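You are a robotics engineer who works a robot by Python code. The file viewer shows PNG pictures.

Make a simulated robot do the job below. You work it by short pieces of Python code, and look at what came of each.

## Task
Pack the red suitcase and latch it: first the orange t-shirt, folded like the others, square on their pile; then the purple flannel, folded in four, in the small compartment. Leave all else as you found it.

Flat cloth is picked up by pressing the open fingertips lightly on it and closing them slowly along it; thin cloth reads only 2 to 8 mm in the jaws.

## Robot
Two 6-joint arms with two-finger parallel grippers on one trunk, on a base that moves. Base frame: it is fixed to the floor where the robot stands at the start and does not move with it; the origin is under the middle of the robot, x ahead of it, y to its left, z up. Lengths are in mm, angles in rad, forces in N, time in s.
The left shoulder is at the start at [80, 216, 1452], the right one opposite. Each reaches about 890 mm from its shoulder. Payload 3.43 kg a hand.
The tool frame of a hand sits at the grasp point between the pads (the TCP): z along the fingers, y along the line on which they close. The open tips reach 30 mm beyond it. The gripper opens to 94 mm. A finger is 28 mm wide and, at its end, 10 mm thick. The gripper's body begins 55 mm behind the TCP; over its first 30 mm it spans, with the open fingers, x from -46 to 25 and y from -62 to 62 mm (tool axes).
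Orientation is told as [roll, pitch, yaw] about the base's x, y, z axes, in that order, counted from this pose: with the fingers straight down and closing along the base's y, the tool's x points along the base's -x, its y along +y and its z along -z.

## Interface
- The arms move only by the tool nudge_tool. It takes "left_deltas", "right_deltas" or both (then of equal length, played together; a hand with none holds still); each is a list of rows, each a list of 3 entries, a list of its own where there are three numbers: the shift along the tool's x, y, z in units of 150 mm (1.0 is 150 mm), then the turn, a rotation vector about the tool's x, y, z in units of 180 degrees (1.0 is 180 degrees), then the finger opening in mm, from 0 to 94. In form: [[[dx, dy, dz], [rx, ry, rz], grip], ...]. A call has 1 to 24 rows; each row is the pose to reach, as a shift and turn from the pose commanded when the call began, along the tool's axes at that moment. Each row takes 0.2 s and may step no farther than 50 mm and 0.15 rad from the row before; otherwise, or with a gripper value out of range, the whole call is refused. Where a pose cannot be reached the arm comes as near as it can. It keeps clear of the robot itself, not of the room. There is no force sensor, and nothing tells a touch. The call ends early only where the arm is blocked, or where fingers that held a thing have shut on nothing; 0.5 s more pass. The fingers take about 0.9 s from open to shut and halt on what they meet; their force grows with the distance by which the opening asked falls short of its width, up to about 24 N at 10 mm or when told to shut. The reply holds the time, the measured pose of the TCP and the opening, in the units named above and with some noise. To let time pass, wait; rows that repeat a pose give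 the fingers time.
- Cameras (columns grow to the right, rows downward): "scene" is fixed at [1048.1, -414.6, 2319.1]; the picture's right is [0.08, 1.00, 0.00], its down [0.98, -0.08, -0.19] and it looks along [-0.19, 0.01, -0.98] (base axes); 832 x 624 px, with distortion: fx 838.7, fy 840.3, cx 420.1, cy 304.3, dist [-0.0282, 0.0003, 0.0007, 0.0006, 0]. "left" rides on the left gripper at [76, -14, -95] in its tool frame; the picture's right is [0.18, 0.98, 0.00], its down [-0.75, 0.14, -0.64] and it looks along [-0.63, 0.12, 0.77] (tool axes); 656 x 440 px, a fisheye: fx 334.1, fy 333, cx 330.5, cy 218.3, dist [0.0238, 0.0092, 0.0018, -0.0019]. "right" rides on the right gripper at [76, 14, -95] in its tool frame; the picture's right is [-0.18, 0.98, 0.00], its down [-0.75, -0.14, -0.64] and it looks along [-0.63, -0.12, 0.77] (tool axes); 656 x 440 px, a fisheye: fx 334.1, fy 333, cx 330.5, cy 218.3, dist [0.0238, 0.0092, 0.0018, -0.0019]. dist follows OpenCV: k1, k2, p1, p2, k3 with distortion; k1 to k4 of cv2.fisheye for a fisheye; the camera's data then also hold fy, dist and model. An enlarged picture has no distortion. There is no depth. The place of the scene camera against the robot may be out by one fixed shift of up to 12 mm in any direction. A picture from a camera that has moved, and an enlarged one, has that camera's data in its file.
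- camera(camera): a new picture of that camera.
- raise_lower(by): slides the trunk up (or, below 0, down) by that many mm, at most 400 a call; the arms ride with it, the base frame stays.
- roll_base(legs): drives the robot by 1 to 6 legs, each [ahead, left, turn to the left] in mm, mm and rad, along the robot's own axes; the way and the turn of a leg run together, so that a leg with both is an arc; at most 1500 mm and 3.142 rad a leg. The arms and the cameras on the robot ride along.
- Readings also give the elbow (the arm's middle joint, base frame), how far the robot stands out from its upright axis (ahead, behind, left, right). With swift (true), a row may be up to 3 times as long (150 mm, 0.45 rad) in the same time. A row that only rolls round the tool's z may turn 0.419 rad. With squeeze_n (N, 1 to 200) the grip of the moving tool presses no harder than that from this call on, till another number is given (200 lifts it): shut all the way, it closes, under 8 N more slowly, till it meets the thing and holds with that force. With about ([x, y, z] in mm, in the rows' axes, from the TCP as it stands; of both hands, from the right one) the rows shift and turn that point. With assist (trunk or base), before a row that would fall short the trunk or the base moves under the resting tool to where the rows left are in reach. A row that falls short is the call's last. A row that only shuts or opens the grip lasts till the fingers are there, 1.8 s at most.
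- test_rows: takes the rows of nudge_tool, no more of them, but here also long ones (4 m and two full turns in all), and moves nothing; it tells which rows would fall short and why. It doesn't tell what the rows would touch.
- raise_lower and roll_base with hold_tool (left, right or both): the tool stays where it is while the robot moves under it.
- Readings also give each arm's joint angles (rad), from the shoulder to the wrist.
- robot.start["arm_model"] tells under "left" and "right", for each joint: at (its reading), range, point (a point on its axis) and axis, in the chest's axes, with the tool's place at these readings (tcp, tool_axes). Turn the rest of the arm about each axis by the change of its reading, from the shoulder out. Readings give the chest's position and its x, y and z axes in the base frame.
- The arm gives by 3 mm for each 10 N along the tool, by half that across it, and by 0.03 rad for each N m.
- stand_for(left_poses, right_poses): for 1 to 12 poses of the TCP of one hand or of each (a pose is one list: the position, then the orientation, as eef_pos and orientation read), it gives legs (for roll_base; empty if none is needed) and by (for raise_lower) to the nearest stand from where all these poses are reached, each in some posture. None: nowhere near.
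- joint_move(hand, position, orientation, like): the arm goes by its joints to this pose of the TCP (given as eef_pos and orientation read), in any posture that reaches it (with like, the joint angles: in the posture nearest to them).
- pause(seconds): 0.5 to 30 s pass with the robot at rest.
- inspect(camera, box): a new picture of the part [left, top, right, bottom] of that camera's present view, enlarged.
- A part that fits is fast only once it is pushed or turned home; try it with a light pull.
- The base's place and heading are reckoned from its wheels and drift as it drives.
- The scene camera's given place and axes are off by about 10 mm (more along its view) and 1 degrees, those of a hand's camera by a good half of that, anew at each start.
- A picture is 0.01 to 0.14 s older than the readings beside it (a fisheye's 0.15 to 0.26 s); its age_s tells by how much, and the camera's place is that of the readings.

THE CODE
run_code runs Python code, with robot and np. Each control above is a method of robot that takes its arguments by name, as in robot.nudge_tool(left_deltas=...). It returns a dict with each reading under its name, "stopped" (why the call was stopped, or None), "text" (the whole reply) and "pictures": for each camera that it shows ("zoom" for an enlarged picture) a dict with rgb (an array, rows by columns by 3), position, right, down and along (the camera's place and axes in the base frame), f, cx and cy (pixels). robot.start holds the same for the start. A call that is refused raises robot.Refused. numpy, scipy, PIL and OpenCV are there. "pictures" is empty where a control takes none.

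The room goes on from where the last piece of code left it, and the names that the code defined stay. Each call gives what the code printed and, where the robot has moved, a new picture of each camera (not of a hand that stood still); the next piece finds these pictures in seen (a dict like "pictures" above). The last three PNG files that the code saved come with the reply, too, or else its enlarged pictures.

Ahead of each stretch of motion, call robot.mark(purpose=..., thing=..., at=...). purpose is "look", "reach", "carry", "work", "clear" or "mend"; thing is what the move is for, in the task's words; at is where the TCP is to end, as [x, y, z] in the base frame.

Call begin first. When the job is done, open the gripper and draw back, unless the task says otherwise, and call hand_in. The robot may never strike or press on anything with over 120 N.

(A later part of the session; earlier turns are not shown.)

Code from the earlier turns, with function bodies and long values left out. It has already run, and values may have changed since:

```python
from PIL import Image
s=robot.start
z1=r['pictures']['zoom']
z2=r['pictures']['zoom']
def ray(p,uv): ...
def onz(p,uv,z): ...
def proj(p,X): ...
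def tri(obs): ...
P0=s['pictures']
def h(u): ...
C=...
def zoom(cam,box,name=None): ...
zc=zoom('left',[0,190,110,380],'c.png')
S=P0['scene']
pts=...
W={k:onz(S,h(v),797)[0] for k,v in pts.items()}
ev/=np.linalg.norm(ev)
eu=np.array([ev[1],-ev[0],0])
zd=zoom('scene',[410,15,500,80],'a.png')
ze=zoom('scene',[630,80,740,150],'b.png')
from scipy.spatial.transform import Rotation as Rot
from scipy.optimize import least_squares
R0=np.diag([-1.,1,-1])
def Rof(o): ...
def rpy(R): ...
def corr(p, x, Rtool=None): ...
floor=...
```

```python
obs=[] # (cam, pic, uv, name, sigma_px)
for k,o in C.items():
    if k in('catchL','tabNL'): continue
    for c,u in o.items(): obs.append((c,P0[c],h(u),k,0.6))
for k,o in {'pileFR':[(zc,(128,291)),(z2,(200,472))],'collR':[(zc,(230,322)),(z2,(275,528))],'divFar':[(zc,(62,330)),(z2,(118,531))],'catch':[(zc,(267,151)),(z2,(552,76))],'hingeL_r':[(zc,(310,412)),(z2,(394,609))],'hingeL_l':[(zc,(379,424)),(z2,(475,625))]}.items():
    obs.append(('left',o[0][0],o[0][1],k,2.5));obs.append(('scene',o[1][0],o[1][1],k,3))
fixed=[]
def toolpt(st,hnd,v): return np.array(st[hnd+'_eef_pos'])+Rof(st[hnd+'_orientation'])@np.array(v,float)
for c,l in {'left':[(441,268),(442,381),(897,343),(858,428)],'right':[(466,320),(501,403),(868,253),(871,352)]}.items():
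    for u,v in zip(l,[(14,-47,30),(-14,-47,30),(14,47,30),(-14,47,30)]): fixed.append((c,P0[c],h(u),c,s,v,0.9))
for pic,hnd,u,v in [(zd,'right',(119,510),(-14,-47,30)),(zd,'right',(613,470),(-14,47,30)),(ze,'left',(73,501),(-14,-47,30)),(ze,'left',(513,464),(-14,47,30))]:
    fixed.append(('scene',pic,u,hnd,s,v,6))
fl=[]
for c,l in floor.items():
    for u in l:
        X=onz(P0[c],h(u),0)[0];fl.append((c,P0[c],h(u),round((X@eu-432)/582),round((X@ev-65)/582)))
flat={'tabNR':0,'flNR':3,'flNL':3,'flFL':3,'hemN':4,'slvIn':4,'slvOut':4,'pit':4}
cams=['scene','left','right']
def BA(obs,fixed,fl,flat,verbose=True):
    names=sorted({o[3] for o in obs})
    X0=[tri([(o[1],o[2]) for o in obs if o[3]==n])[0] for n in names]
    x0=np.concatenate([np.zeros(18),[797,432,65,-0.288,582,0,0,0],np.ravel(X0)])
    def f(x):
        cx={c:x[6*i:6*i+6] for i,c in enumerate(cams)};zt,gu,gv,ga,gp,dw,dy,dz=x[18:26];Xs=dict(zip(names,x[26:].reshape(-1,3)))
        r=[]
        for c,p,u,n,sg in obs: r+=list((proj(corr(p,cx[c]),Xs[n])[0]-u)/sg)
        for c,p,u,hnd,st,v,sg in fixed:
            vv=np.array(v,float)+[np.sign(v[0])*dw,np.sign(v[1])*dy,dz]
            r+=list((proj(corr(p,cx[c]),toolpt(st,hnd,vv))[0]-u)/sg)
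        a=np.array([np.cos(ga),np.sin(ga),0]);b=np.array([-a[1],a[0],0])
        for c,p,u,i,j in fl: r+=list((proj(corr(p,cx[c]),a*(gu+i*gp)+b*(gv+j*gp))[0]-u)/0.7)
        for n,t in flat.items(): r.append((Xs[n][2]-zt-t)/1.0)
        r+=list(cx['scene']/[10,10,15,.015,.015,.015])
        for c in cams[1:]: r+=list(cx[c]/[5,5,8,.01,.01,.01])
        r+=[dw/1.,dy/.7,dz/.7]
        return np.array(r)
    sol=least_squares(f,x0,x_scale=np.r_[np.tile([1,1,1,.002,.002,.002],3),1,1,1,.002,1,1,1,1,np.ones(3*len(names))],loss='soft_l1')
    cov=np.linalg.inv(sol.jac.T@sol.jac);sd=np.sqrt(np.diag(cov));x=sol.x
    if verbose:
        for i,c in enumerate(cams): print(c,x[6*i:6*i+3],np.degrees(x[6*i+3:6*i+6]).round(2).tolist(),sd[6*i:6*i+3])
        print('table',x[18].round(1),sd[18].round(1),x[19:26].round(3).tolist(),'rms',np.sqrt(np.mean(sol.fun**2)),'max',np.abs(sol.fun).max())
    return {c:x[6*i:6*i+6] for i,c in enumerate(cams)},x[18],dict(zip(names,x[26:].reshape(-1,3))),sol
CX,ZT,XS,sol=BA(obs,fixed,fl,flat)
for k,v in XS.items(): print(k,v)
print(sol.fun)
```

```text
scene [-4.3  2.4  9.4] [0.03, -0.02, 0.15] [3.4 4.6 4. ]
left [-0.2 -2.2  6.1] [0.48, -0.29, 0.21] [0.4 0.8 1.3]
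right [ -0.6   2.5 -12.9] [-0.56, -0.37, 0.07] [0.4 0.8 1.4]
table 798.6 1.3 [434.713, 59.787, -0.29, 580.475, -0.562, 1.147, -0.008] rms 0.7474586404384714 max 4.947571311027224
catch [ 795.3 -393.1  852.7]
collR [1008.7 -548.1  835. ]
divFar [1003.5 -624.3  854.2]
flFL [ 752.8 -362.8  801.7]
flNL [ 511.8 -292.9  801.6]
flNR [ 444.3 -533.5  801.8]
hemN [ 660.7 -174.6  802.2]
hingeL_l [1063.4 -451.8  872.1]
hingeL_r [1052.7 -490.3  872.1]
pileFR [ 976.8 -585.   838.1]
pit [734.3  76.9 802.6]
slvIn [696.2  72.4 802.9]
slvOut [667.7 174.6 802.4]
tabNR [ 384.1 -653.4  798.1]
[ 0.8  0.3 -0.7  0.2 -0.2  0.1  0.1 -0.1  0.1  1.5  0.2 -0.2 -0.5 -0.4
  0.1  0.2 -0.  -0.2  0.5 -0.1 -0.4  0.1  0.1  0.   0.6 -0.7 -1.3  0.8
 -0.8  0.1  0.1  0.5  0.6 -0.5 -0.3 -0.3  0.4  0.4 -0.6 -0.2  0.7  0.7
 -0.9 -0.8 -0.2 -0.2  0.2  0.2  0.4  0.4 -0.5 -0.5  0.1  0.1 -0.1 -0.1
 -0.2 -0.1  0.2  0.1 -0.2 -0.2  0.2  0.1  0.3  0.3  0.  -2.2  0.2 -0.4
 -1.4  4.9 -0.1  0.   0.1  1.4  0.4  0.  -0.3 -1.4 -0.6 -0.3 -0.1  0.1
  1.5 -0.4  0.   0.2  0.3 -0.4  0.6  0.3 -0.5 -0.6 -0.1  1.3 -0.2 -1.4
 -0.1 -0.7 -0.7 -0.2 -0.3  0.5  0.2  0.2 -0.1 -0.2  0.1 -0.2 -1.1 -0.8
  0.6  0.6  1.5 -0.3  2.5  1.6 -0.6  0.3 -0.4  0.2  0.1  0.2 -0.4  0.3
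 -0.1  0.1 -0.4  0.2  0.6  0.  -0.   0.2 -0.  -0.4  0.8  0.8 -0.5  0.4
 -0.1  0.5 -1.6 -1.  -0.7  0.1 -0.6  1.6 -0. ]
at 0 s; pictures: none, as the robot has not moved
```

```python
fixed=[f for i,f in enumerate(fixed) if i!=5]
CX,ZT,XS,sol=BA(obs,fixed,fl,flat)
def cp(c,p): return corr(p,CX[c])
Sc=cp('scene',S)
W={k:onz(Sc,h(v),ZT+(0 if k.startswith('tab') else 3.5))[0] for k,v in pts.items()}
ev=W['tabNL']-W['tabNR'];ev/=np.linalg.norm(ev);eu=np.array([ev[1],-ev[0],0]);TH=np.arctan2(eu[1],eu[0]);print(TH)
TO=W['tabNR'].copy();TO[2]=0
RT=np.stack([eu,ev,[0,0,1]],1)
def toT(X): return (np.array(X)-TO)@RT
def frT(U): return TO+np.array(U,float)@RT.T
for k,v in W.items(): print(k,toT(v))
for k,v in XS.items(): print(k,toT(v))
print('robot',toT([-2.7,-2.7,0]))
print('legL',toT(onz(cp('left',P0['left']),h((678,85)),0)),toT(onz(cp('right',P0['right']),h((925,163)),0)),'legR',toT(onz(cp('right',P0['right']),h((490,112)),0)))
for z in (100,200,300):
    print(z,[onz(Sc,u,z)[0][:2] for u in [(492,107),(600,125),(480,158),(442,135),(436,115),(620,147),(655,80),(556,143)]])
AM=s['arm_model']
def fk(hnd,q,full=False):
    m=AM[hnd];R=np.eye(3);t=np.zeros(3);P=[]
    for i in range(7):
        a=np.array(m['axis'][i],float);pt=np.array(m['point'][i])
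        P.append(R@pt+t)
        if i==2: continue
        Ri=Rot.from_rotvec(a/np.linalg.norm(a)*(q[i]-m['at'][i])).as_matrix()
        t=t+R@(pt-Ri@pt);R=R@Ri
    p=R@np.array(m['tcp'])+t;Rt=R@np.array(m['tool_axes']).T
    return (p,Rt,np.array(P)) if full else (p,Rt)
IDX=[0,1,3,4,5,6]
def ik(hnd,p,R,q0=None):
    m=AM[hnd];rg=np.array(m['range'])[IDX];q0=np.array(m['at'] if q0 is None else q0,float)
    def f(x):
        q=np.zeros(7);q[IDX]=x;pp,RR=fk(hnd,q)
        return np.r_[pp-p,200*Rot.from_matrix(RR@R.T).as_rotvec()]
    so=least_squares(f,np.clip(q0[IDX],rg[:,0]+1e-3,rg[:,1]-1e-3),bounds=(rg[:,0],rg[:,1]),max_nfev=60)
    q=np.zeros(7);q[IDX]=so.x
    return q,np.linalg.norm(so.fun),np.min(np.minimum(so.x-rg[:,0],rg[:,1]-so.x))
def Rz(a): return Rot.from_euler('z',a).as_matrix()
def Ry(a): return Rot.from_euler('y',a).as_matrix()
def Rx(a): return Rot.from_euler('x',a).as_matrix()
def ikT(hnd,U,RU,stand,q0=None):
    # stand = (u,v,heading rel. table, chest z); RU = tool axes in table frame
    B=Rz(stand[2]);return ik(hnd,B.T@(np.array(U,float)-[stand[0],stand[1],stand[3]]),B.T@RU,q0)
np.set_printoptions(precision=2,suppress=True)
for su in (-200,-230,-260):
  for cz in (1450,1350,1300,1250,1200,1150):
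    out=[]
    for hnd,U,yw in [('left',(55,870,830),-np.pi/2),('left',(350,870,840),-np.pi/2),('left',(200,870,970),-np.pi/2),('left',(530,870,830),-np.pi/2),('right',(145,562,830),np.pi/2),('right',(445,562,830),np.pi/2)]:
        q,e,mg=ikT(hnd,U,Rz(yw)@R0,(su,690,0,cz));out.append(f'{e:5.1f}/{mg:.2f}')
    print(su,cz,out)
```

```text
scene [-4.8  2.7  9.8] [0.04, -0.01, 0.18] [3.4 4.6 4. ]
left [-0.2 -2.4  6.3] [0.47, -0.3, 0.22] [0.4 0.8 1.3]
right [ -0.6   2.2 -12.7] [-0.56, -0.38, 0.1] [0.5 0.8 1.4]
table 798.2 1.2 [434.634, 60.211, -0.29, 580.356, -0.33, 1.048, -0.031] rms 0.7623826753317526 max 5.7608963852382225
-0.29127596700095343
tabNR [  0.    0.  798.2]
tabNL [  -0.  1014.8  798.2]
tabFL [ 596.1 1015.5  798.2]
tabFR [595.    0.8 798.2]
hemN [127.8 538.3 801.7]
hemF [457.9 537.8 801.7]
pitN [126.1 801.4 801.7]
pitF [460.2 798.5 801.7]
slvNi [ 90.6 785.6 801.7]
slvNo [ 33.8 876.5 801.7]
slvFi [496.8 784.7 801.7]
slvFo [551.8 878.3 801.7]
shN [152.7 947.2 801.7]
shF [434.1 944.  801.7]
colN [240.7 986.6 801.7]
colF [347.5 987.2 801.7]
flNR [ 23.2 133.2 801.7]
flNL [ 17.4 382.4 801.7]
flFL [269.7 384.7 801.7]
flFR [273.6 135.9 801.7]
catch [319.3 368.  852.4]
collR [568.2 280.8 834.8]
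divFar [585.  206.3 854. ]
flFL [269.9 384.9 801.4]
flNL [ 18.9 382.7 801.3]
flNR [ 23.2 132.9 801.4]
hemN [127.6 538.8 801.9]
hingeL_l [593.  388.7 871.9]
hingeL_r [593.7 348.8 871.9]
pileFR [548.1 236.3 837.9]
pit [126.  800.9 802.3]
slvIn [ 90.8 785.6 802.5]
slvOut [ 34.2 875.5 802.1]
tabNR [ -0.1   0.8 797.8]
robot [-557.2  513.     0. ]
legL [[ 27.3 775.6   0. ]] [[ 33.6 771.8   0. ]] legR [[32.9 54.8  0. ]]
100 [array([  68.8, -137.7]), array([146.9, 159.4]), array([ 217.2, -186. ]), array([ 140.9, -285.5]), array([  80. , -297.1]), array([216.3, 207. ]), array([ 23.8, 332.9]), array([190.3,  29.9])]
200 [array([ 113.2, -150.5]), array([187.7, 133.2]), array([ 254.9, -196.6]), array([ 182. , -291.6]), array([ 123.8, -302.7]), array([254. , 178.7]), array([ 70.1, 298.8]), array([229.2,   9.6])]
300 [array([ 157.5, -163.2]), array([228.5, 107. ]), array([ 292.5, -207.1]), array([ 223.1, -297.6]), array([ 167.7, -308.2]), array([291.6, 150.3]), array([116.5, 264.8]), array([268. , -10.8])]
-200 1450 ['  0.0/0.56', '  0.0/0.57', '  0.0/0.04', ' 69.3/0.18', '  0.0/0.49', ' 17.7/0.18']
-200 1350 ['  0.0/0.25', '  0.0/0.24', ' 47.7/0.00', ' 29.4/0.18', '  0.0/0.17', '  0.0/0.50']
-200 1300 ['  0.0/0.09', '  0.0/0.09', ' 74.2/0.00', ' 13.9/0.18', '  0.0/0.01', '  0.0/0.33']
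-200 1250 [' 13.1/0.00', ' 10.2/0.00', '100.7/0.00', '  1.3/0.18', ' 25.5/0.00', '  0.0/0.18']
-200 1200 [' 49.3/0.00', ' 38.5/0.00', '128.1/0.00', '  0.0/0.37', ' 51.8/0.00', '  0.0/0.05']
-200 1150 [' 94.0/0.00', ' 65.2/0.00', '158.1/0.00', '  0.0/0.22', ' 78.1/0.00', ' 16.9/0.00']
-230 1450 ['  0.0/0.53', '  0.0/0.64', '  0.0/0.05', ' 89.6/0.18', '  0.0/0.48', ' 36.6/0.18']
-230 1350 ['  0.0/0.22', '  0.0/0.29', ' 46.8/0.00', ' 49.8/0.18', '  0.0/0.17', '  0.0/0.42']
-230 1300 ['  0.0/0.05', '  0.0/0.14', ' 73.4/0.00', ' 34.4/0.18', '  0.0/0.01', '  0.0/0.44']
-230 1250 [' 18.2/0.00', '  0.0/0.00', ' 99.8/0.00', ' 21.8/0.18', ' 26.3/0.00', '  0.0/0.27']
-230 1200 [' 45.9/0.00', ' 28.8/0.00', '126.1/0.00', ' 12.0/0.18', ' 52.9/0.00', '  0.0/0.14']
-230 1150 [' 85.9/0.00', ' 55.9/0.00', '152.5/0.00', '  4.8/0.18', ' 79.4/0.00', '  0.0/0.01']
-260 1450 ['  0.0/0.51', '  0.0/0.61', '  0.0/0.06', '110.4/0.18', '  0.0/0.48', ' 56.0/0.18']
-260 1350 ['  0.0/0.19', '  0.0/0.35', ' 44.5/0.00', ' 70.7/0.18', '  0.0/0.17', ' 16.1/0.18']
-260 1300 ['  0.0/0.03', '  0.0/0.20', ' 71.2/0.00', ' 55.2/0.18', '  0.0/0.01', '  0.5/0.18']
-260 1250 [' 22.1/0.00', '  0.0/0.06', ' 97.4/0.00', ' 42.7/0.18', ' 25.9/0.00', '  0.0/0.41']
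-260 1200 [' 47.9/0.00', ' 16.4/0.00', '123.3/0.00', ' 32.9/0.18', ' 52.8/0.00', '  0.0/0.25']
-260 1150 [' 80.1/0.00', ' 44.0/0.00', '149.0/0.00', ' 25.7/0.18', ' 79.3/0.00', '  0.0/0.12']
at 0 s; pictures: none, as the robot has not moved
```

```python
z2c=cp('scene',z2);z1c=cp('scene',z1)
for k,u in {'NR':(283,95),'Nm':(440,107),'NL':(610,160),'Lm':(583,340),'FL':(556,535),'colL':(470,567),'colR':(275,528),'FR':(200,470),'Rm':(243,275)}.items(): print(k,toT(onz(z2c,u,837)[0]))
for k,u,z in [('rimNR',(280,33),870),('rimNL',(750,130),870),('rimFL',(685,447),870),('rimFR',(197,343),870),('divN',(473,84),854),('divF',(405,380),854),('catchR',(367,45),853),('catchL',(666,107),853),('flNR',(300,66),803),('flFR',(236,335),803)]: print(k,toT(onz(z1c,u,z)[0]))
for st in [(-230,440,-0.12,1450),(-230,440,-0.12,1420),(-230,445,-0.16,1450)]:
    out=[]
    for hnd,U,yw in [('left',(50,868,830),-np.pi/2),('left',(205,868,960),-np.pi/2),('left',(360,868,845),-np.pi/2),('right',(140,556,830),np.pi/2),('right',(205,556,895),np.pi/2),('right',(270,556,845),np.pi/2)]:
        q,e,mg=ikT(hnd,U,Rz(yw)@R0,st);out.append(f'{e:5.1f}/{mg:.2f}')
    print(st,out)
for st in [(-160,440,-0.12,1270),(-160,440,-0.12,1230),(-140,440,-0.12,1270),(-120,440,-0.12,1300)]:
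    out=[]
    for hnd,U,yw in [('left',(535,868,830),-np.pi/2),('right',(446,556,830),np.pi/2)]:
        q,e,mg=ikT(hnd,U,Rz(yw)@R0,st);out.append(f'{e:5.1f}/{mg:.2f}')
    print(st,out)
```

```text
NR [354.99 235.54 837.  ]
Nm [344.37 315.26 837.  ]
NL [353.05 405.61 837.  ]
Lm [445.19 410.92 837.  ]
FL [542.35 417.63 837.  ]
colL [566.46 379.23 837.  ]
colR [568.02 280.57 837.  ]
FR [548.07 237.63 837.  ]
Rm [448.87 236.48 837.  ]
rimNR [327.22  37.5  870.  ]
rimNL [325.94 441.56 870.  ]
rimFL [590.23 441.58 870.  ]
rimFR [591.9   35.68 870.  ]
divN [333.38 204.36 854.  ]
divF [585.67 206.15 854.  ]
catchR [319.08 108.15 853.  ]
catchL [318.54 368.45 853.  ]
flNR [341.07  44.49 803.  ]
flFR [579.49  48.81 803.  ]
(-230, 440, -0.12, 1450) ['  0.0/0.48', '  0.0/0.10', '  0.0/0.63', '  0.0/0.59', '  0.0/0.45', '  3.9/0.18']
(-230, 440, -0.12, 1420) ['  0.0/0.39', '  0.0/0.01', '  0.0/0.59', '  0.0/0.49', '  0.0/0.35', '  0.0/0.56']
(-230, 445, -0.16, 1450) ['  0.0/0.49', '  0.0/0.10', '  0.0/0.69', '  0.0/0.60', '  0.0/0.46', '  7.3/0.18']
(-160, 440, -0.12, 1270) ['  0.0/0.49', '  4.3/0.18']
(-160, 440, -0.12, 1230) ['  0.0/0.34', '  0.0/0.46']
(-140, 440, -0.12, 1270) ['  0.0/0.38', '  0.0/0.49']
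(-120, 440, -0.12, 1300) ['  0.0/0.40', '  0.0/0.51']
at 0 s; pictures: none, as the robot has not moved
```

```python
def leg_to(cur,tgt):
    d=Rz(-cur[2])[:2,:2]@(np.array(tgt[:2])-cur[:2]);th=tgt[2]-cur[2]
    if abs(th)>1e-4: d=Rz(-th/2)[:2,:2]@d*(th/2)/np.sin(th/2)
    return [float(d[0]),float(d[1]),float(th)]
tg=frT([-228,440,0]);tgt=[tg[0],tg[1],TH-0.12]
cur=np.array(s['robot x, y, heading'])
lg=leg_to(cur,tgt);print(tgt,lg)
robot.mark(purpose='reach',thing='orange t-shirt',at=[float(x) for x in frT([50,865,880])])
last=robot.roll_base(legs=[lg])
print(last['text'])
```

```text
[np.float64(291.6502620657907), np.float64(-167.19202207886457), np.float64(-0.4112759670009534)] [323.93578629034965, -101.96823175971875, -0.4132759670009534]
clock: 3.5
left_eef_pos: [795.6, -342.8, 1028.4]
left_orientation: [0.0, 0.0, -0.414]
left_gripper_width: 93.9
left_joint angles: [-0.377, 0.415, 0.0, 1.583, 0.0, -2.0, 0.377]
left_elbow: [582.0, -127.0, 1135.0]
right_eef_pos: [481.0, -585.5, 958.7]
right_orientation: [0.0, -0.002, -0.414]
right_gripper_width: 93.9
right_joint angles: [0.354, -0.195, 0.0, 2.117, 0.0, -1.922, -0.353]
right_elbow: [257.0, -371.0, 1089.0]
trunk travel left (down, up): [-783.0, 57.0]
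robot x, y, heading: [294.7, -168.7, -0.413]
stands out: [580.0, 360.0, 380.0, 370.0]
chest position: [294.9, -163.5, 1451.5]
chest axes: [[0.9158, -0.4017, 0.0007], [0.4017, 0.9158, -0.0007], [-0.0003, 0.001, 1.0]]
at 4 s; pictures: scene, right, left
```

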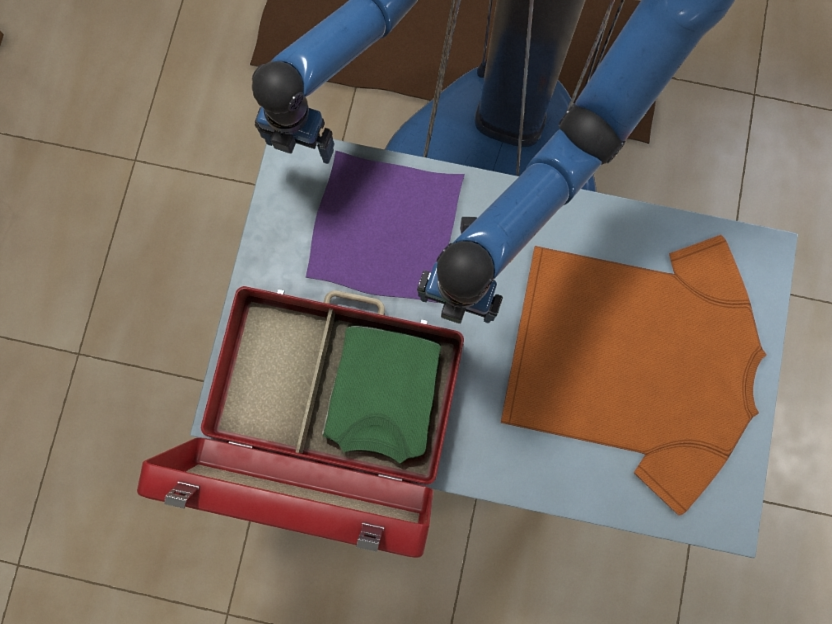

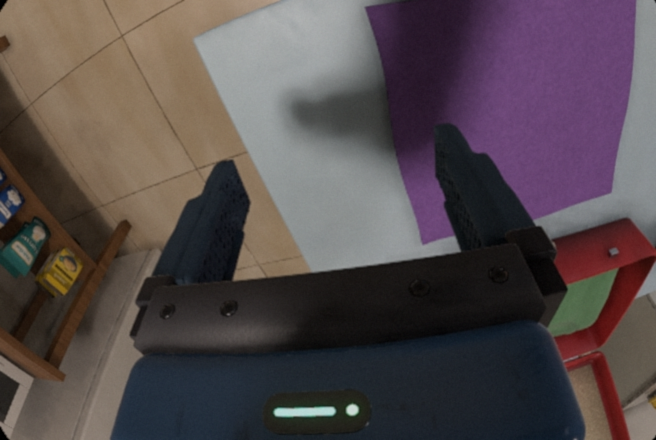

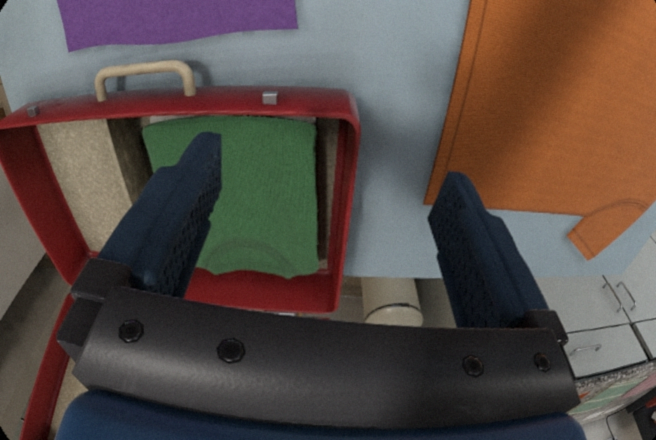

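```python
P1=dict(seen);s1=last
for c in ['left','right']:
    im=Image.fromarray(P1[c]['rgb']); im.resize((im.width*2,im.height*2),Image.LANCZOS).save(f'{c}_x2.png')
zp=zoom('left',[130,90,370,320],'c.png')
```

```text
at 4 s; pictures: left_x2.png, right_x2.png, c.png
```

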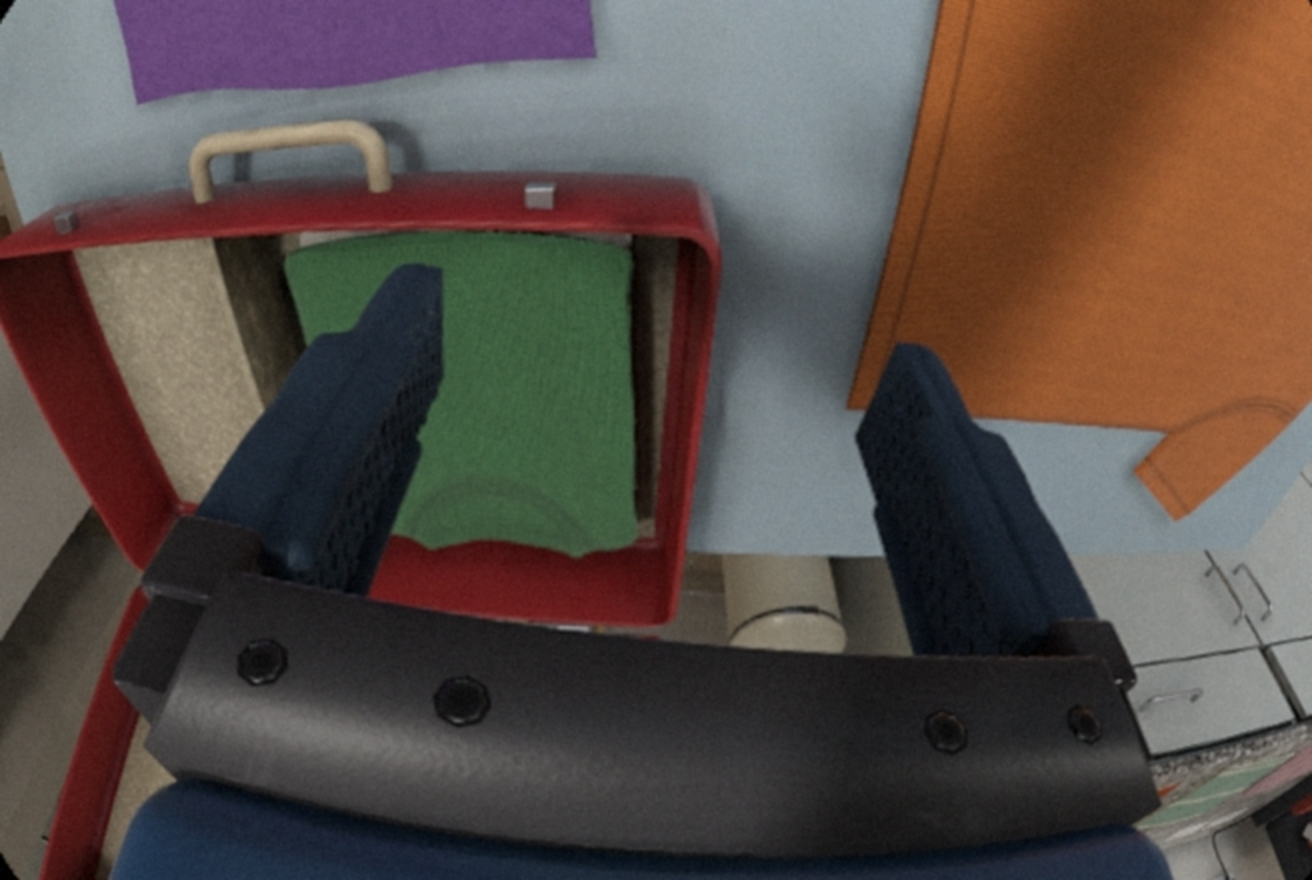

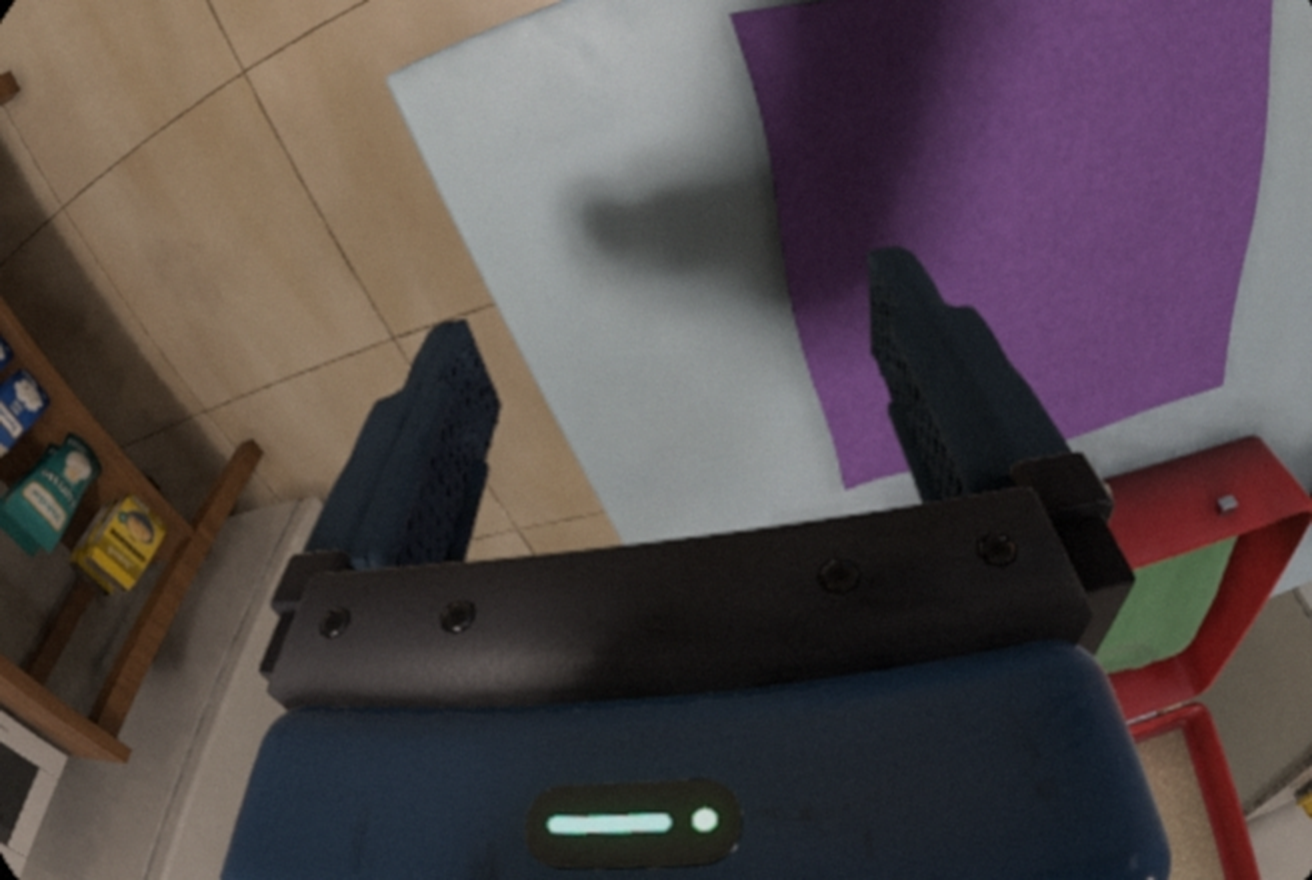

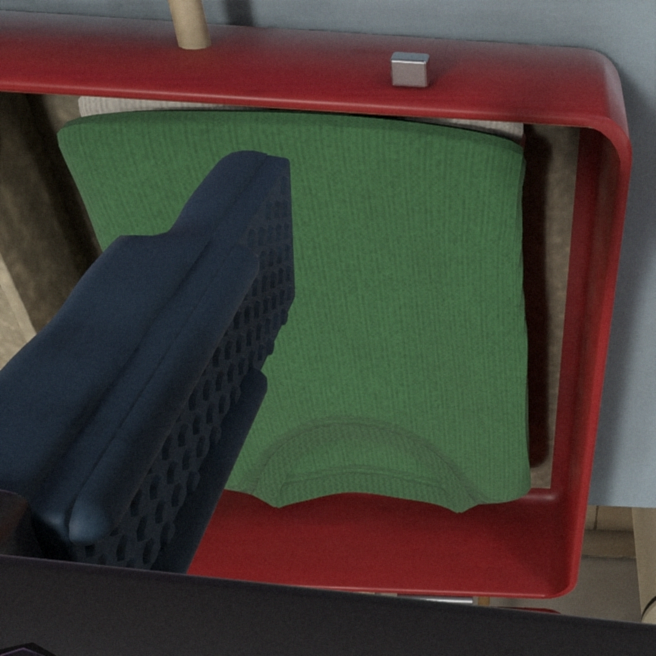

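```python
OBS=[o+(0,) for o in obs]; FL=[f+(0,) for f in fl]
for k in ['flFR','hemF','slvFi','slvFo','pitF','tabFL']: OBS.append(('scene',S,h(pts[k]),k,0.6,0))
OBS.append(('scene',z2,(470,567),'collL',3,0))
for k,u in dict(flFR=(137,103),flFL=(595,57),hemF=(848,408),slvFi=(1134,472),slvFo=(1178,520),pitF=(1166,432),tabFL=(1245,547)).items(): OBS.append(('left',P1['left'],h(u),k,0.7,1))
for k,u in dict(catch=(410,58),collR=(278,507),collL=(461,512)).items(): OBS.append(('left',zp,u,k,2.5,1))
for k,u in dict(tabNR=(387,78),flNR=(731,14),flFR=(845,490),flFL=(1224,385),catch=(1227,500)).items(): OBS.append(('right',P1['right'],h(u),k,0.7,1))
for u in [(245,69),(396,337),(517,528)]:
    X=onz(P1['right'],h(u),0)[0];FL.append(('right',P1['right'],h(u),round((X@eu-432)/582),round((X@ev-65)/582),1))
flat.update(flFR=3,hemF=4,slvFi=4,slvFo=4,pitF=4,tabFL=0)
PIV=np.array([700.,-200,0])
def drift(p,d):
    q=dict(p);R=Rz(d[2]);q['position']=R@(np.array(p['position'])-PIV)+PIV+[d[0],d[1],0]
    for a in('right','down','along'): q[a]=R@p[a]
    return q
def BA2(OBS,fixed,FL,flat,ns):
    names=sorted({o[3] for o in OBS})
    X0=[tri([(corr(o[1],CX[o[0]]),o[2]) for o in OBS if o[3]==n])[0] for n in names]
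    x0=np.concatenate([np.concatenate([CX[c] for c in cams]),[798,434,60,-0.29,580,0,0,0],np.zeros(3*ns),np.ravel(X0)]);k0=26+3*ns
    def f(x):
        cx={c:x[6*i:6*i+6] for i,c in enumerate(cams)};zt,gu,gv,ga,gp,dw,dy,dz=x[18:26];D=np.r_[np.zeros(3),x[26:k0]].reshape(-1,3);Xs=dict(zip(names,x[k0:].reshape(-1,3)))
        cache={}
        def cam(c,p,k):
            if id(p) not in cache: cache[id(p)]=drift(corr(p,cx[c]),D[k] if c!='scene' else D[0])
            return cache[id(p)]
        r=[]
        for c,p,u,n,sg,k in OBS: r+=list((proj(cam(c,p,k),Xs[n])[0]-u)/sg)
        for c,p,u,hnd,st,v,sg in fixed:
            vv=np.array(v,float)+[np.sign(v[0])*dw,np.sign(v[1])*dy,dz]
            r+=list((proj(cam(c,p,0),toolpt(st,hnd,vv))[0]-u)/sg)
        a=np.array([np.cos(ga),np.sin(ga),0]);b=np.array([-a[1],a[0],0])
        for c,p,u,i,j,k in FL: r+=list((proj(cam(c,p,k),a*(gu+i*gp)+b*(gv+j*gp))[0]-u)/0.7)
        for n,t in flat.items(): r.append((Xs[n][2]-zt-t)/1.0)
        r+=list(cx['scene']/[10,10,15,.015,.015,.015])
        for c in cams[1:]: r+=list(cx[c]/[5,5,8,.01,.01,.01])
        r+=[dw/1.,dy/.7,dz/.7]
        return np.array(r)
    sol=least_squares(f,x0,x_scale=np.r_[np.tile([1,1,1,.002,.002,.002],3),1,1,1,.002,1,1,1,1,np.tile([1,1,.002],ns),np.ones(3*len(names))],loss='soft_l1',max_nfev=25)
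    sd=np.sqrt(np.diag(np.linalg.inv(sol.jac.T@sol.jac)));x=sol.x
    for i,c in enumerate(cams): print(c,x[6*i:6*i+3],np.degrees(x[6*i+3:6*i+6]).round(2).tolist(),sd[6*i:6*i+3])
    print('table',x[18].round(1),sd[18].round(1),x[19:k0].round(4).tolist(),'rms',np.sqrt(np.mean(sol.fun**2)),'max',np.abs(sol.fun).max(),np.argmax(np.abs(sol.fun)))
    return {c:x[6*i:6*i+6] for i,c in enumerate(cams)},x[18],dict(zip(names,x[k0:].reshape(-1,3))),x[26:k0].reshape(-1,3),sol
CX,ZT,XS,DD,sol=BA2(OBS,fixed,FL,flat,1)
for k,v in XS.items(): print(k,toT(v))
```

```text
scene [-4.95 -1.88  9.91] [-0.12, -0.02, 0.24] [3.13 3.58 3.46]
left [ 0.27 -2.83  7.03] [0.33, -0.47, 0.25] [0.35 0.71 1.15]
right [ -0.44   1.58 -11.52] [-0.72, -0.44, 0.14] [0.43 0.68 1.23]
table 799.1 1.1 [438.2885, 60.6632, -0.292, 579.8829, -0.4057, 0.7345, -0.0298, -0.7859, 0.7742, 0.0064] rms 0.7731024215090614 max 5.534911886419549 115
catch [317.48 368.41 853.67]
collL [566.13 378.74 836.63]
collR [567.86 279.89 836.83]
divFar [584.3  205.53 855.87]
flFL [270.03 384.47 802.85]
flFR [274.21 135.51 805.18]
flNL [ 19.08 382.54 801.7 ]
flNR [ 22.73 133.68 802.2 ]
hemF [457.9  537.5  803.22]
hemN [127.79 538.71 802.58]
hingeL_l [592.48 387.82 873.69]
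hingeL_r [593.16 347.96 873.73]
pileFR [547.59 235.57 839.62]
pit [126.69 800.23 802.91]
pitF [460.22 797.46 802.61]
slvFi [497.29 784.22 803.84]
slvFo [552.18 877.19 802.94]
slvIn [ 91.45 785.03 803.2 ]
slvOut [ 35.   874.68 802.76]
tabFL [ 596.18 1015.05  799.09]
tabNR [ -0.09   0.26 798.32]
at 4 s; pictures: none, as the robot has not moved
```

```python
from scipy.spatial.transform import Slerp
DR=DD[0].copy()
def T2B(U): return Rz(-DR[2])@(frT(U)-PIV-[DR[0],DR[1],0])+PIV
def B2T(p): return toT(Rz(DR[2])@(np.array(p)-PIV)+PIV+[DR[0],DR[1],0])
def T2BR(RU): return Rz(-DR[2])@RT@RU
def B2TR(R): return RT.T@Rz(DR[2])@R
def camT(c,p):
    q=corr(p,CX[c])
    if c!='scene': q=drift(q,DR)
    q['position']=toT(q['position'])
    for a in('right','down','along'): q[a]=RT.T@q[a]
    return q
def meas(hnd,st=None):
    st=st or last
    return B2T(st[hnd+'_eef_pos']),B2TR(Rof(st[hnd+'_orientation'])),st[hnd+'_gripper_width']
cmd={}
def sync(hnd,g=None):
    p,R,w=meas(hnd);cmd[hnd]=(p,R,(cmd[hnd][2] if hnd in cmd else 94) if g is None else g)
sync('left');sync('right')
def ori(yaw,tu=0,tv=0):
    # yaw about z (deg); then lean the fingers toward +u by tu and toward +v by tv (deg)
    return Rx(np.radians(tv))@Ry(-np.radians(tu))@Rz(np.radians(yaw))@R0
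def seg(a,b,n,ease=False):
    sl=Slerp([0,1],Rot.from_matrix([a[1],b[1]]));out=[]
    for i in range(1,n+1):
        t=i/n
        if ease: t=0.5*t+0.5*(3*t*t-2*t**3)
        out.append((np.array(a[0],float)*(1-t)+np.array(b[0],float)*t,sl(t).as_matrix(),a[2]*(1-t)+b[2]*t))
    return out
def nrows(a,b,mm=45,rad=0.135):
    return max(1,int(np.ceil(max(np.linalg.norm(np.array(a[0])-b[0])/mm,np.linalg.norm(Rot.from_matrix(a[1].T@b[1]).as_rotvec())/rad))))
def rows_of(hnd,path):
    p0,Rc,_=cmd[hnd]
    return [[(Rc.T@(np.array(p)-p0)/150).tolist(),(Rot.from_matrix(Rc.T@R).as_rotvec()/np.pi).tolist(),float(np.clip(g,0,94))] for p,R,g in path]
def standT():
    c=B2T(last['chest position']);A=B2TR(np.array(last['chest axes']).T);return (c[0],c[1],np.arctan2(A[1,0],A[0,0]),c[2])
def check(hnd,path,stand=None,show=False):
    stand=stand or standT();q=np.array(last[hnd+'_joint angles']);worst=(0,9,9999)
    for i,(p,R,g) in enumerate(path):
        q,e,mg=ikT(hnd,p,R,stand,q);el=Rz(stand[2])@fk(hnd,q,True)[2][3]+[stand[0],stand[1],stand[3]]
        worst=(max(worst[0],e),min(worst[1],mg),min(worst[2],el[2]))
        if show: print(i,np.array(p),round(e,1),round(mg,2),q,'elbow',el)
    print(hnd,'ik err %.1f margin %.2f lowest elbow %.0f'%worst,'rows',len(path))
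def test(L=None,Rr=None):
    kw={}
    if L: kw['left_deltas']=rows_of('left',L)
    if Rr: kw['right_deltas']=rows_of('right',Rr)
    print(robot.test_rows(**kw)['text'][:600])
def report():
    for hnd in('left','right'):
        p,R,w=meas(hnd);print(hnd,'at',p,'err',p-cmd[hnd][0],'rot err',np.degrees(Rot.from_matrix(R@cmd[hnd][1].T).as_rotvec()),'grip',w)
    print('t',last['clock'],'chest',np.array(standT()),'stopped',last['stopped'])
def go(L=None,Rr=None,quiet=False,**kw):
    global last
    n=max(len(L or []),len(Rr or []))
    if L: L=list(L)+[L[-1]]*(n-len(L))
    if Rr: Rr=list(Rr)+[Rr[-1]]*(n-len(Rr))
    for i in range(0,n,24):
        k=dict(kw)
        if L: k['left_deltas']=rows_of('left',L[i:i+24])
        if Rr: k['right_deltas']=rows_of('right',Rr[i:i+24])
        last=robot.nudge_tool(**k)
        if L: cmd['left']=L[i:i+24][-1]
        if Rr: cmd['right']=Rr[i:i+24][-1]
        if last['stopped']:
            print(last['text']);report();return False
    if not quiet: report()
    return True
def mark(purpose,thing,U): robot.mark(purpose=purpose,thing=thing,at=[float(x) for x in T2B(U)])
print(standT(),cmd['left'][0],cmd['right'][0])
tl=(np.array([54.,863,875]),ori(-90),42);tr=(np.array([142.5,556,875]),ori(90),34)
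L=seg(cmd['left'],tl,15,True);Rr=seg(cmd['right'],tr,15,True)
check('left',L);check('right',Rr);test(L,Rr)
```

```text
(np.float64(-226.3920722612726), np.float64(442.429409771458), np.float64(-0.11566647723389863), np.float64(1451.5)) [ 304.88  417.88 1028.4 ] [ 75.3   93.58 958.7 ]
left ik err 1.4 margin 0.00 lowest elbow 1087 rows 15
right ik err 0.0 margin 0.10 lowest elbow 1087 rows 15
left hand would fall short: row 12, 13, 14, 15 (row 12: the arm would meet the robot's body; short by 18.0 mm and 0.052 rad; another posture of the arm reaches the last pose; with assist the robot looks for a place from which the rows are in reach)
at 4 s; pictures: scene
```

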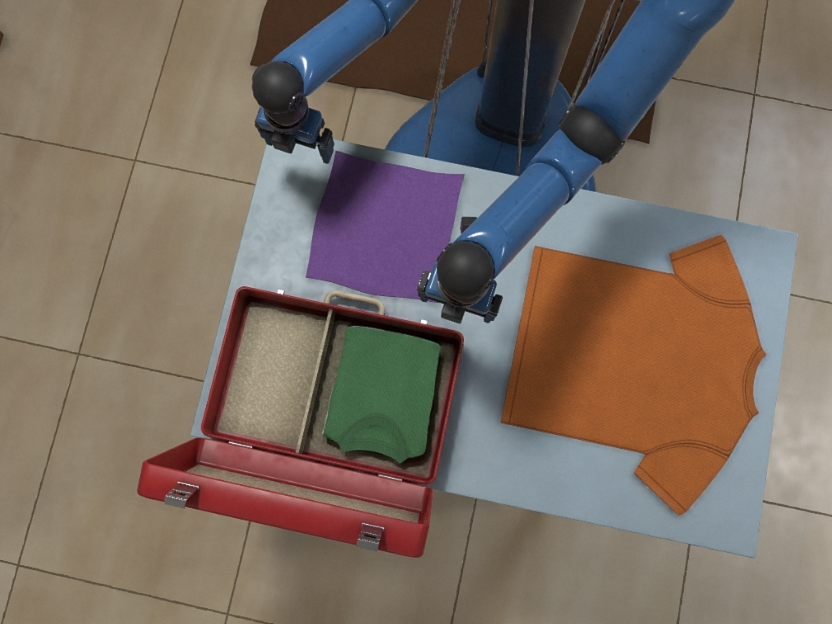

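```python
check('left',L,show=True)
for U,o in [((54,863,830),ori(-90)),((54,863,830),ori(90)),((54,863,830),ori(-90,0,-15)),((54,863,830),ori(-90,0,15)),((100,863,830),ori(-90)),((140,863,830),ori(-90)),((200,863,930),ori(-90))]:
    print(U);test(seg(cmd['left'],(np.array(U,float),o,42),20))
```

```text
0 [ 294.92  435.55 1022.31] 0.0 0.0 [-0.35  0.37  0.    1.64  0.   -2.01  0.3 ] elbow [  24.4   572.97 1126.66]
1 [ 282.06  458.37 1014.45] 1.3 0.0 [-0.32  0.3   0.    1.71  0.   -2.01  0.19] elbow [   7.05  586.98 1116.54]
2 [ 266.74  485.54 1005.08] 1.4 0.0 [-0.28  0.23  0.    1.79 -0.   -2.01  0.06] elbow [ -13.64  602.24 1106.92]
3 [249.42 516.27 994.49] 0.0 0.0 [-0.22  0.15  0.    1.86 -0.   -2.01 -0.1 ] elbow [ -36.71  617.26 1098.87]
4 [230.54 549.77 982.95] 0.0 0.02 [-0.15  0.07  0.    1.92 -0.   -1.99 -0.28] elbow [ -63.51  631.19 1092.52]
5 [210.55 585.24 970.72] 0.0 0.04 [-0.07 -0.02  0.    1.98 -0.   -1.96 -0.48] elbow [ -91.84  641.77 1088.7 ]
6 [189.88 621.91 958.09] 0.0 0.08 [ 0.03 -0.09  0.    2.02 -0.   -1.93 -0.7 ] elbow [-119.7   647.25 1087.38]
7 [168.99 658.97 945.31] 0.0 0.12 [ 0.15 -0.16  0.    2.05 -0.   -1.88 -0.94] elbow [-144.37  646.58 1088.04]
8 [148.33 695.63 932.68] 0.0 0.17 [ 0.29 -0.22  0.    2.05 -0.   -1.84 -1.2 ] elbow [-162.9   640.22 1089.71]
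9 [128.33 731.11 920.45] 0.0 0.21 [ 0.44 -0.25  0.    2.04 -0.   -1.79 -1.46] elbow [-173.24  630.44 1091.35]
10 [109.45 764.61 908.91] 0.0 0.25 [ 0.58 -0.27  0.    2.02 -0.   -1.75 -1.72] elbow [-175.27  620.66 1092.24]
11 [ 92.13 795.34 898.32] 0.0 0.29 [ 0.72 -0.26  0.    1.99 -0.   -1.72 -1.95] elbow [-170.94  613.87 1092.2 ]
12 [ 76.82 822.51 888.95] 0.0 0.31 [ 0.84 -0.25  0.    1.95 -0.   -1.69 -2.16] elbow [-163.33  611.34 1091.49]
13 [ 63.96 845.33 881.09] 0.0 0.33 [ 0.93 -0.23  0.    1.91 -0.   -1.67 -2.33] elbow [-155.19  612.46 1090.55]
14 [ 54. 863. 875.] 0.0 0.35 [ 1.   -0.22  0.    1.87 -0.   -1.66 -2.46] elbow [-148.35  615.54 1089.71]
left ik err 1.4 margin 0.00 lowest elbow 1087 rows 15
(54, 863, 830)
left hand would fall short: row 17, 18, 19, 20 (row 17: the arm would meet the robot's body; short by 18.0 mm and 0.052 rad; another posture of the arm reaches the last pose; with assist the robot looks for a place from which the rows are in reach)
(54, 863, 830)
left hand would fall short: row 17, 18, 19, 20 (row 17: the arm would meet the robot's body; short by 18.0 mm and 0.052 rad; another posture of the arm reaches the last pose; with assist the robot looks for a place from which the rows are in reach)
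(54, 863, 830)
every row is in reach
(54, 863, 830)
left hand would fall short: row 3, 17, 18, 19, 20 (row 3: joint 5 at its end (1 is at the shoulder); short by 18.0 mm and 0.052 rad; no clear posture reaches the last pose from here; it does with the base -71.0 mm ahead and 71.0 to the left; it does with the tool turned by [0.07, 0.244, 0.07] rad about the base axes; with assist the robot looks for a place from which the rows are in reach)
(100, 863, 830)
every row is in reach
(140, 863, 830)
every row is in reach
(200, 863, 930)
every row is in reach
at 4 s; pictures: scene
```

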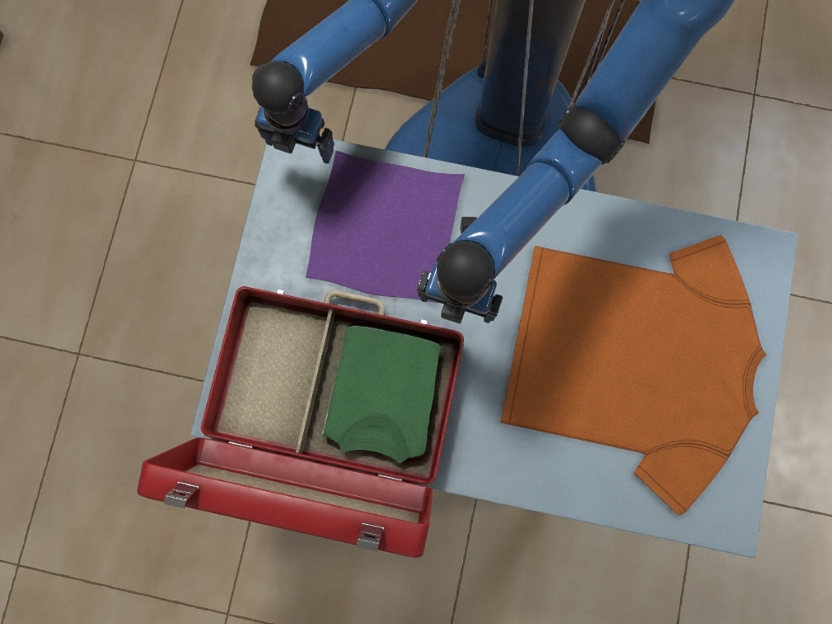

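```python
def bez(a,b,ctrl,n,ease=True):
    out=seg(a,b,n,ease);res=[]
    for i,(p,R,g) in enumerate(out):
        t=(i+1)/n
        if ease: t=0.5*t+0.5*(3*t*t-2*t**3)
        res.append(((1-t)**2*np.array(a[0])+2*t*(1-t)*np.array(ctrl,float)+t*t*np.array(b[0]),R,g))
    return res
import io,contextlib
for U,o in [((54,863,830),ori(-90)),((54,863,850),ori(-90)),((54,863,875),ori(-90)),((54,863,875),ori(-90,0,-4)),((54,863,875),ori(-90,-5,0)),((70,863,875),ori(-90))]:
    print(U);pth=bez(cmd['left'],(np.array(U,float),o,42),(200,850,U[2]+20),20);test(pth)
    q,e,mg=ikT('left',U,o,standT(),np.array([1,-.2,0,1.8,0,-1.6,-2.4]));print(q,fk('left',q,True)[2][3])
```

```text
(54, 863, 830)
every row is in reach
[ 1.   -0.2   0.    1.72 -0.   -1.52 -2.46] [  59.96  184.74 -362.27]
(54, 863, 850)
every row is in reach
[ 1.   -0.21  0.    1.79 -0.   -1.58 -2.46] [  58.47  182.41 -361.98]
(54, 863, 875)
every row is in reach
[ 1.   -0.22  0.    1.87 -0.   -1.66 -2.46] [  57.54  180.96 -361.79]
(54, 863, 875)
every row is in reach
[ 1.03 -0.18  0.    1.84  0.04 -1.71 -2.48] [  64.38  189.89 -362.89]
(54, 863, 875)
every row is in reach
[ 0.95 -0.18  0.    1.84 -0.07 -1.72 -2.42] [  62.65  191.55 -362.93]
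(70, 863, 875)
every row is in reach
[ 0.96 -0.19  0.    1.85 -0.   -1.66 -2.41] [  62.04  190.43 -362.82]
at 4 s; pictures: scene
```

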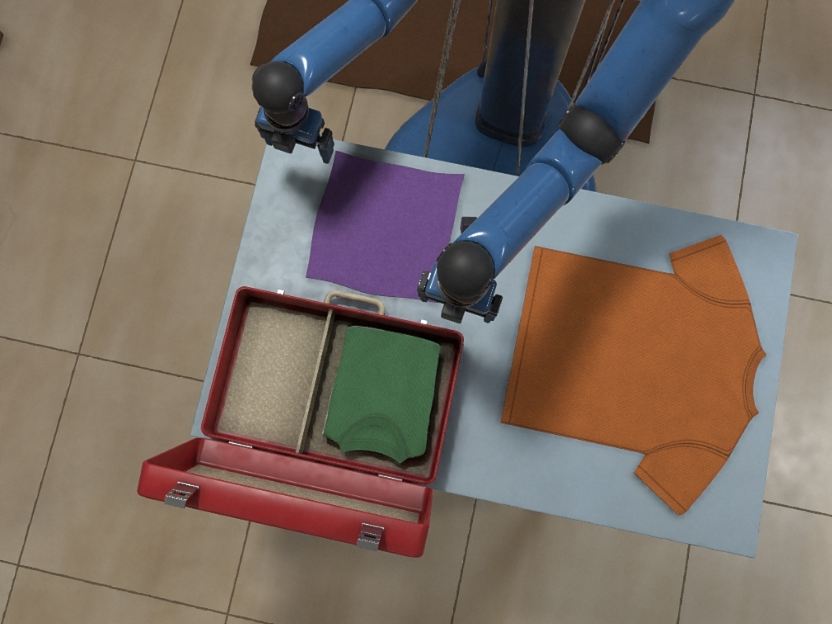

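```python
tl=(np.array([54.,863,862]),ori(-90),42);tr=(np.array([142.5,556,862]),ori(90),34)
L=bez(cmd['left'],tl,(190,840,920),18);Rr=bez(cmd['right'],tr,(120,400,940),18)
check('left',L);check('right',Rr);test(L,Rr)
mark('reach','orange t-shirt',tl[0])
go(L,Rr)
```

```text
left ik err 0.9 margin 0.00 lowest elbow 1087 rows 18
right ik err 0.0 margin 0.09 lowest elbow 1087 rows 18
every row is in reach
left at [ 55.01 862.03 861.3 ] err [ 1.01 -0.97 -0.7 ] rot err [-0.11  0.11 -0.03] grip 43.2
right at [143.17 555.61 862.  ] err [ 0.67 -0.39  0.  ] rot err [-0.11  0.   -0.12] grip 34.2
t 7.6 chest [-224.96  441.51   -0.12 1451.5 ] stopped None
at 8 s; pictures: scene, right, left
```

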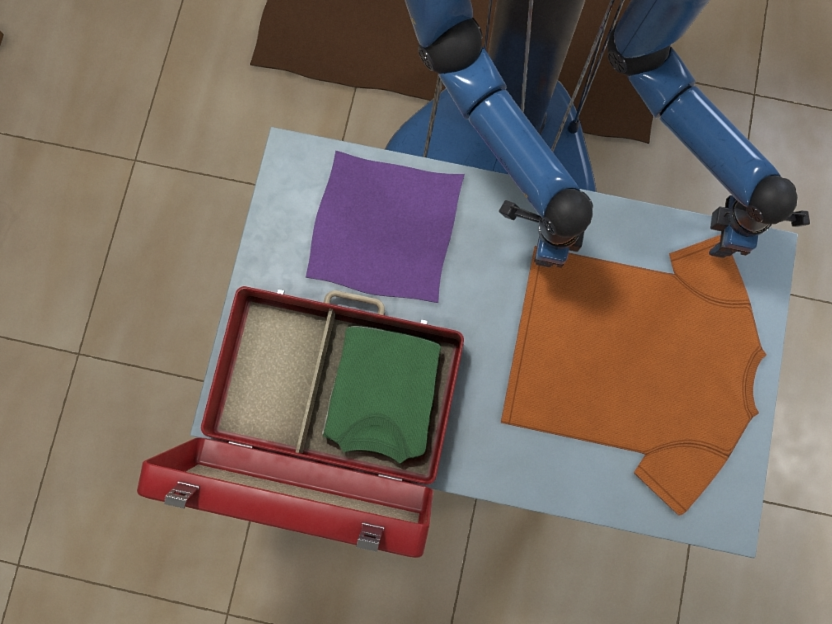

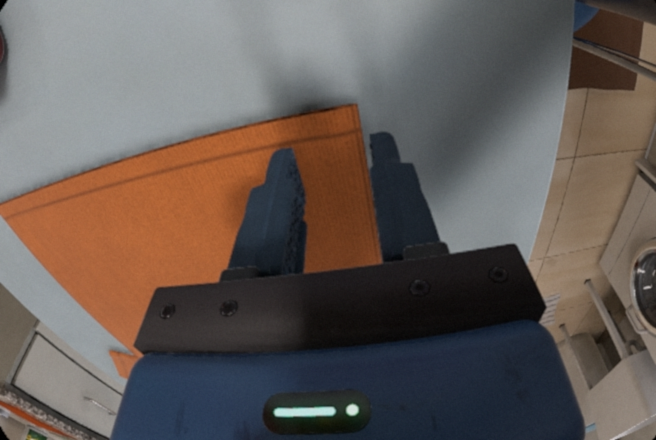

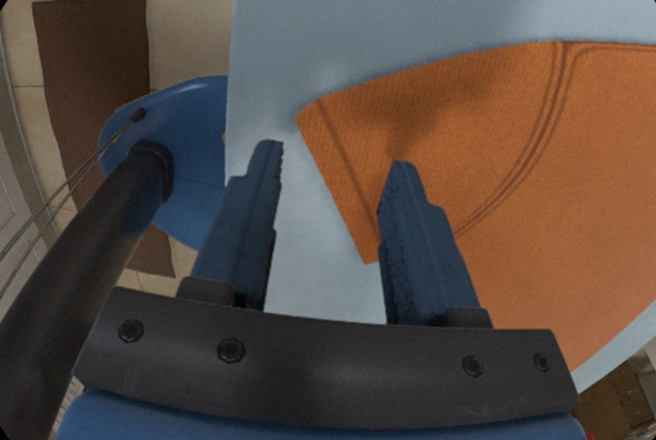

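```python
P2=dict(seen)
cl=camT('left',P2['left']);cr=camT('right',P2['right']);ST=camT('scene',S)
print(onz(cr,(357,102.5),803),onz(cl,(295,119),803),onz(cl,(365,264),803))
print(tri([(cr,(357,102.5)),(ST,h(pts['hemN']))]),tri([(cl,(295,119)),(ST,h(pts['slvNo']))]),tri([(cl,(365,264)),(ST,h(pts['slvNi']))]))
za=zoom('right',[300,70,420,190],'a.png');zb=zoom('left',[250,80,400,280],'b.png')
```

```text
[[127.43 535.88 803.  ]] [[ 34.58 872.74 803.  ]] [[ 90.34 782.26 803.  ]]
(array([127.13, 537.98, 798.31]), [0.3913418028694555, 0.3913418028694794]) (array([ 35.28, 874.48, 806.4 ]), [0.5986961680275551, 0.5986961680275887]) (array([ 90.75, 784.24, 804.29]), [1.0211549348876094, 1.0211549348876108])
at 8 s; pictures: a.png, b.png
```

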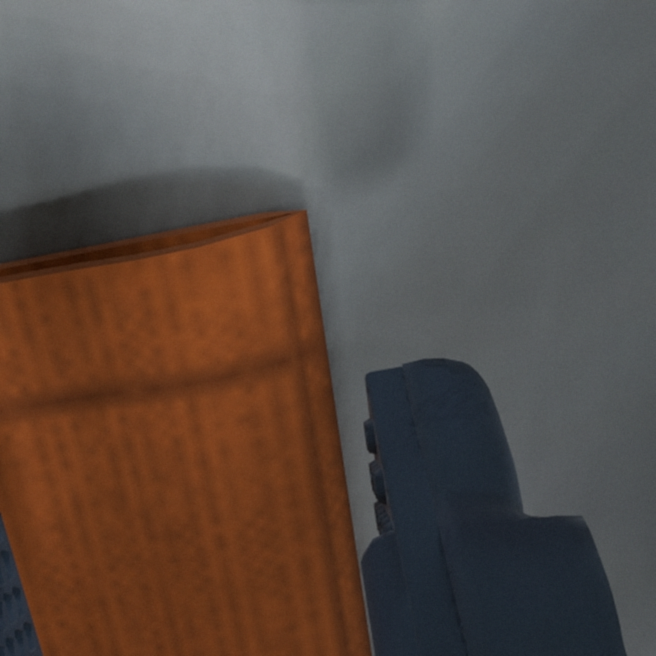

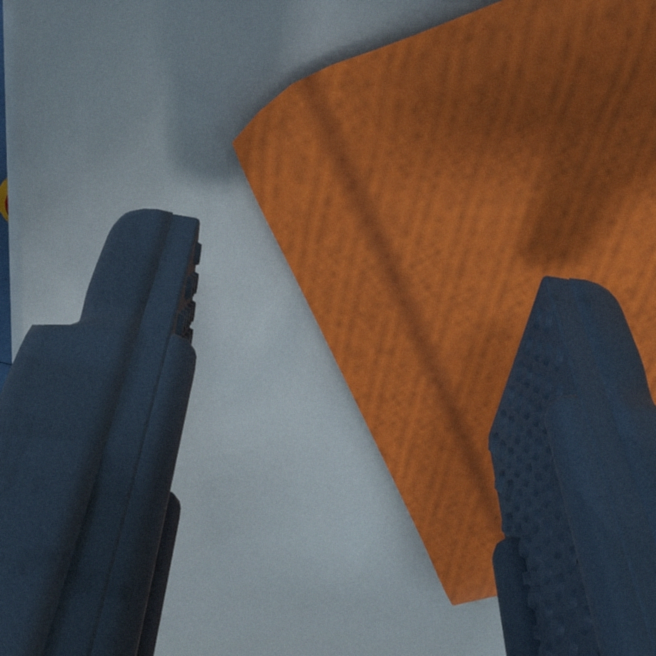

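```python
tl=(np.array([52.5,863,829.]),ori(-90),42);tr=(np.array([141.5,554,829.]),ori(90),34)
def down(hnd,t,n=4):
    a=cmd[hnd];mid=(np.array([t[0][0],t[0][1],t[0][2]+6]),t[1],t[2])
    return seg(a,mid,max(2,nrows(a,mid,mm=25)))+seg(mid,t,2)
mark('reach','orange t-shirt',tl[0])
go(down('left',tl),down('right',tr))
za=zoom('right',[250,70,420,240],'a.png');zb=zoom('left',[240,90,430,280],'b.png')
```

```text
left at [ 53.17 861.56 831.9 ] err [ 0.67 -1.44  2.9 ] rot err [ 0.   -0.29  0.09] grip 43.2
right at [142.14 553.51 832.2 ] err [ 0.64 -0.49  3.2 ] rot err [-0.   -0.4  -0.24] grip 33.9
t 8.7 chest [-226.89  439.97   -0.12 1451.8 ] stopped None
at 9 s; pictures: scene, right, left, a.png, b.png
```

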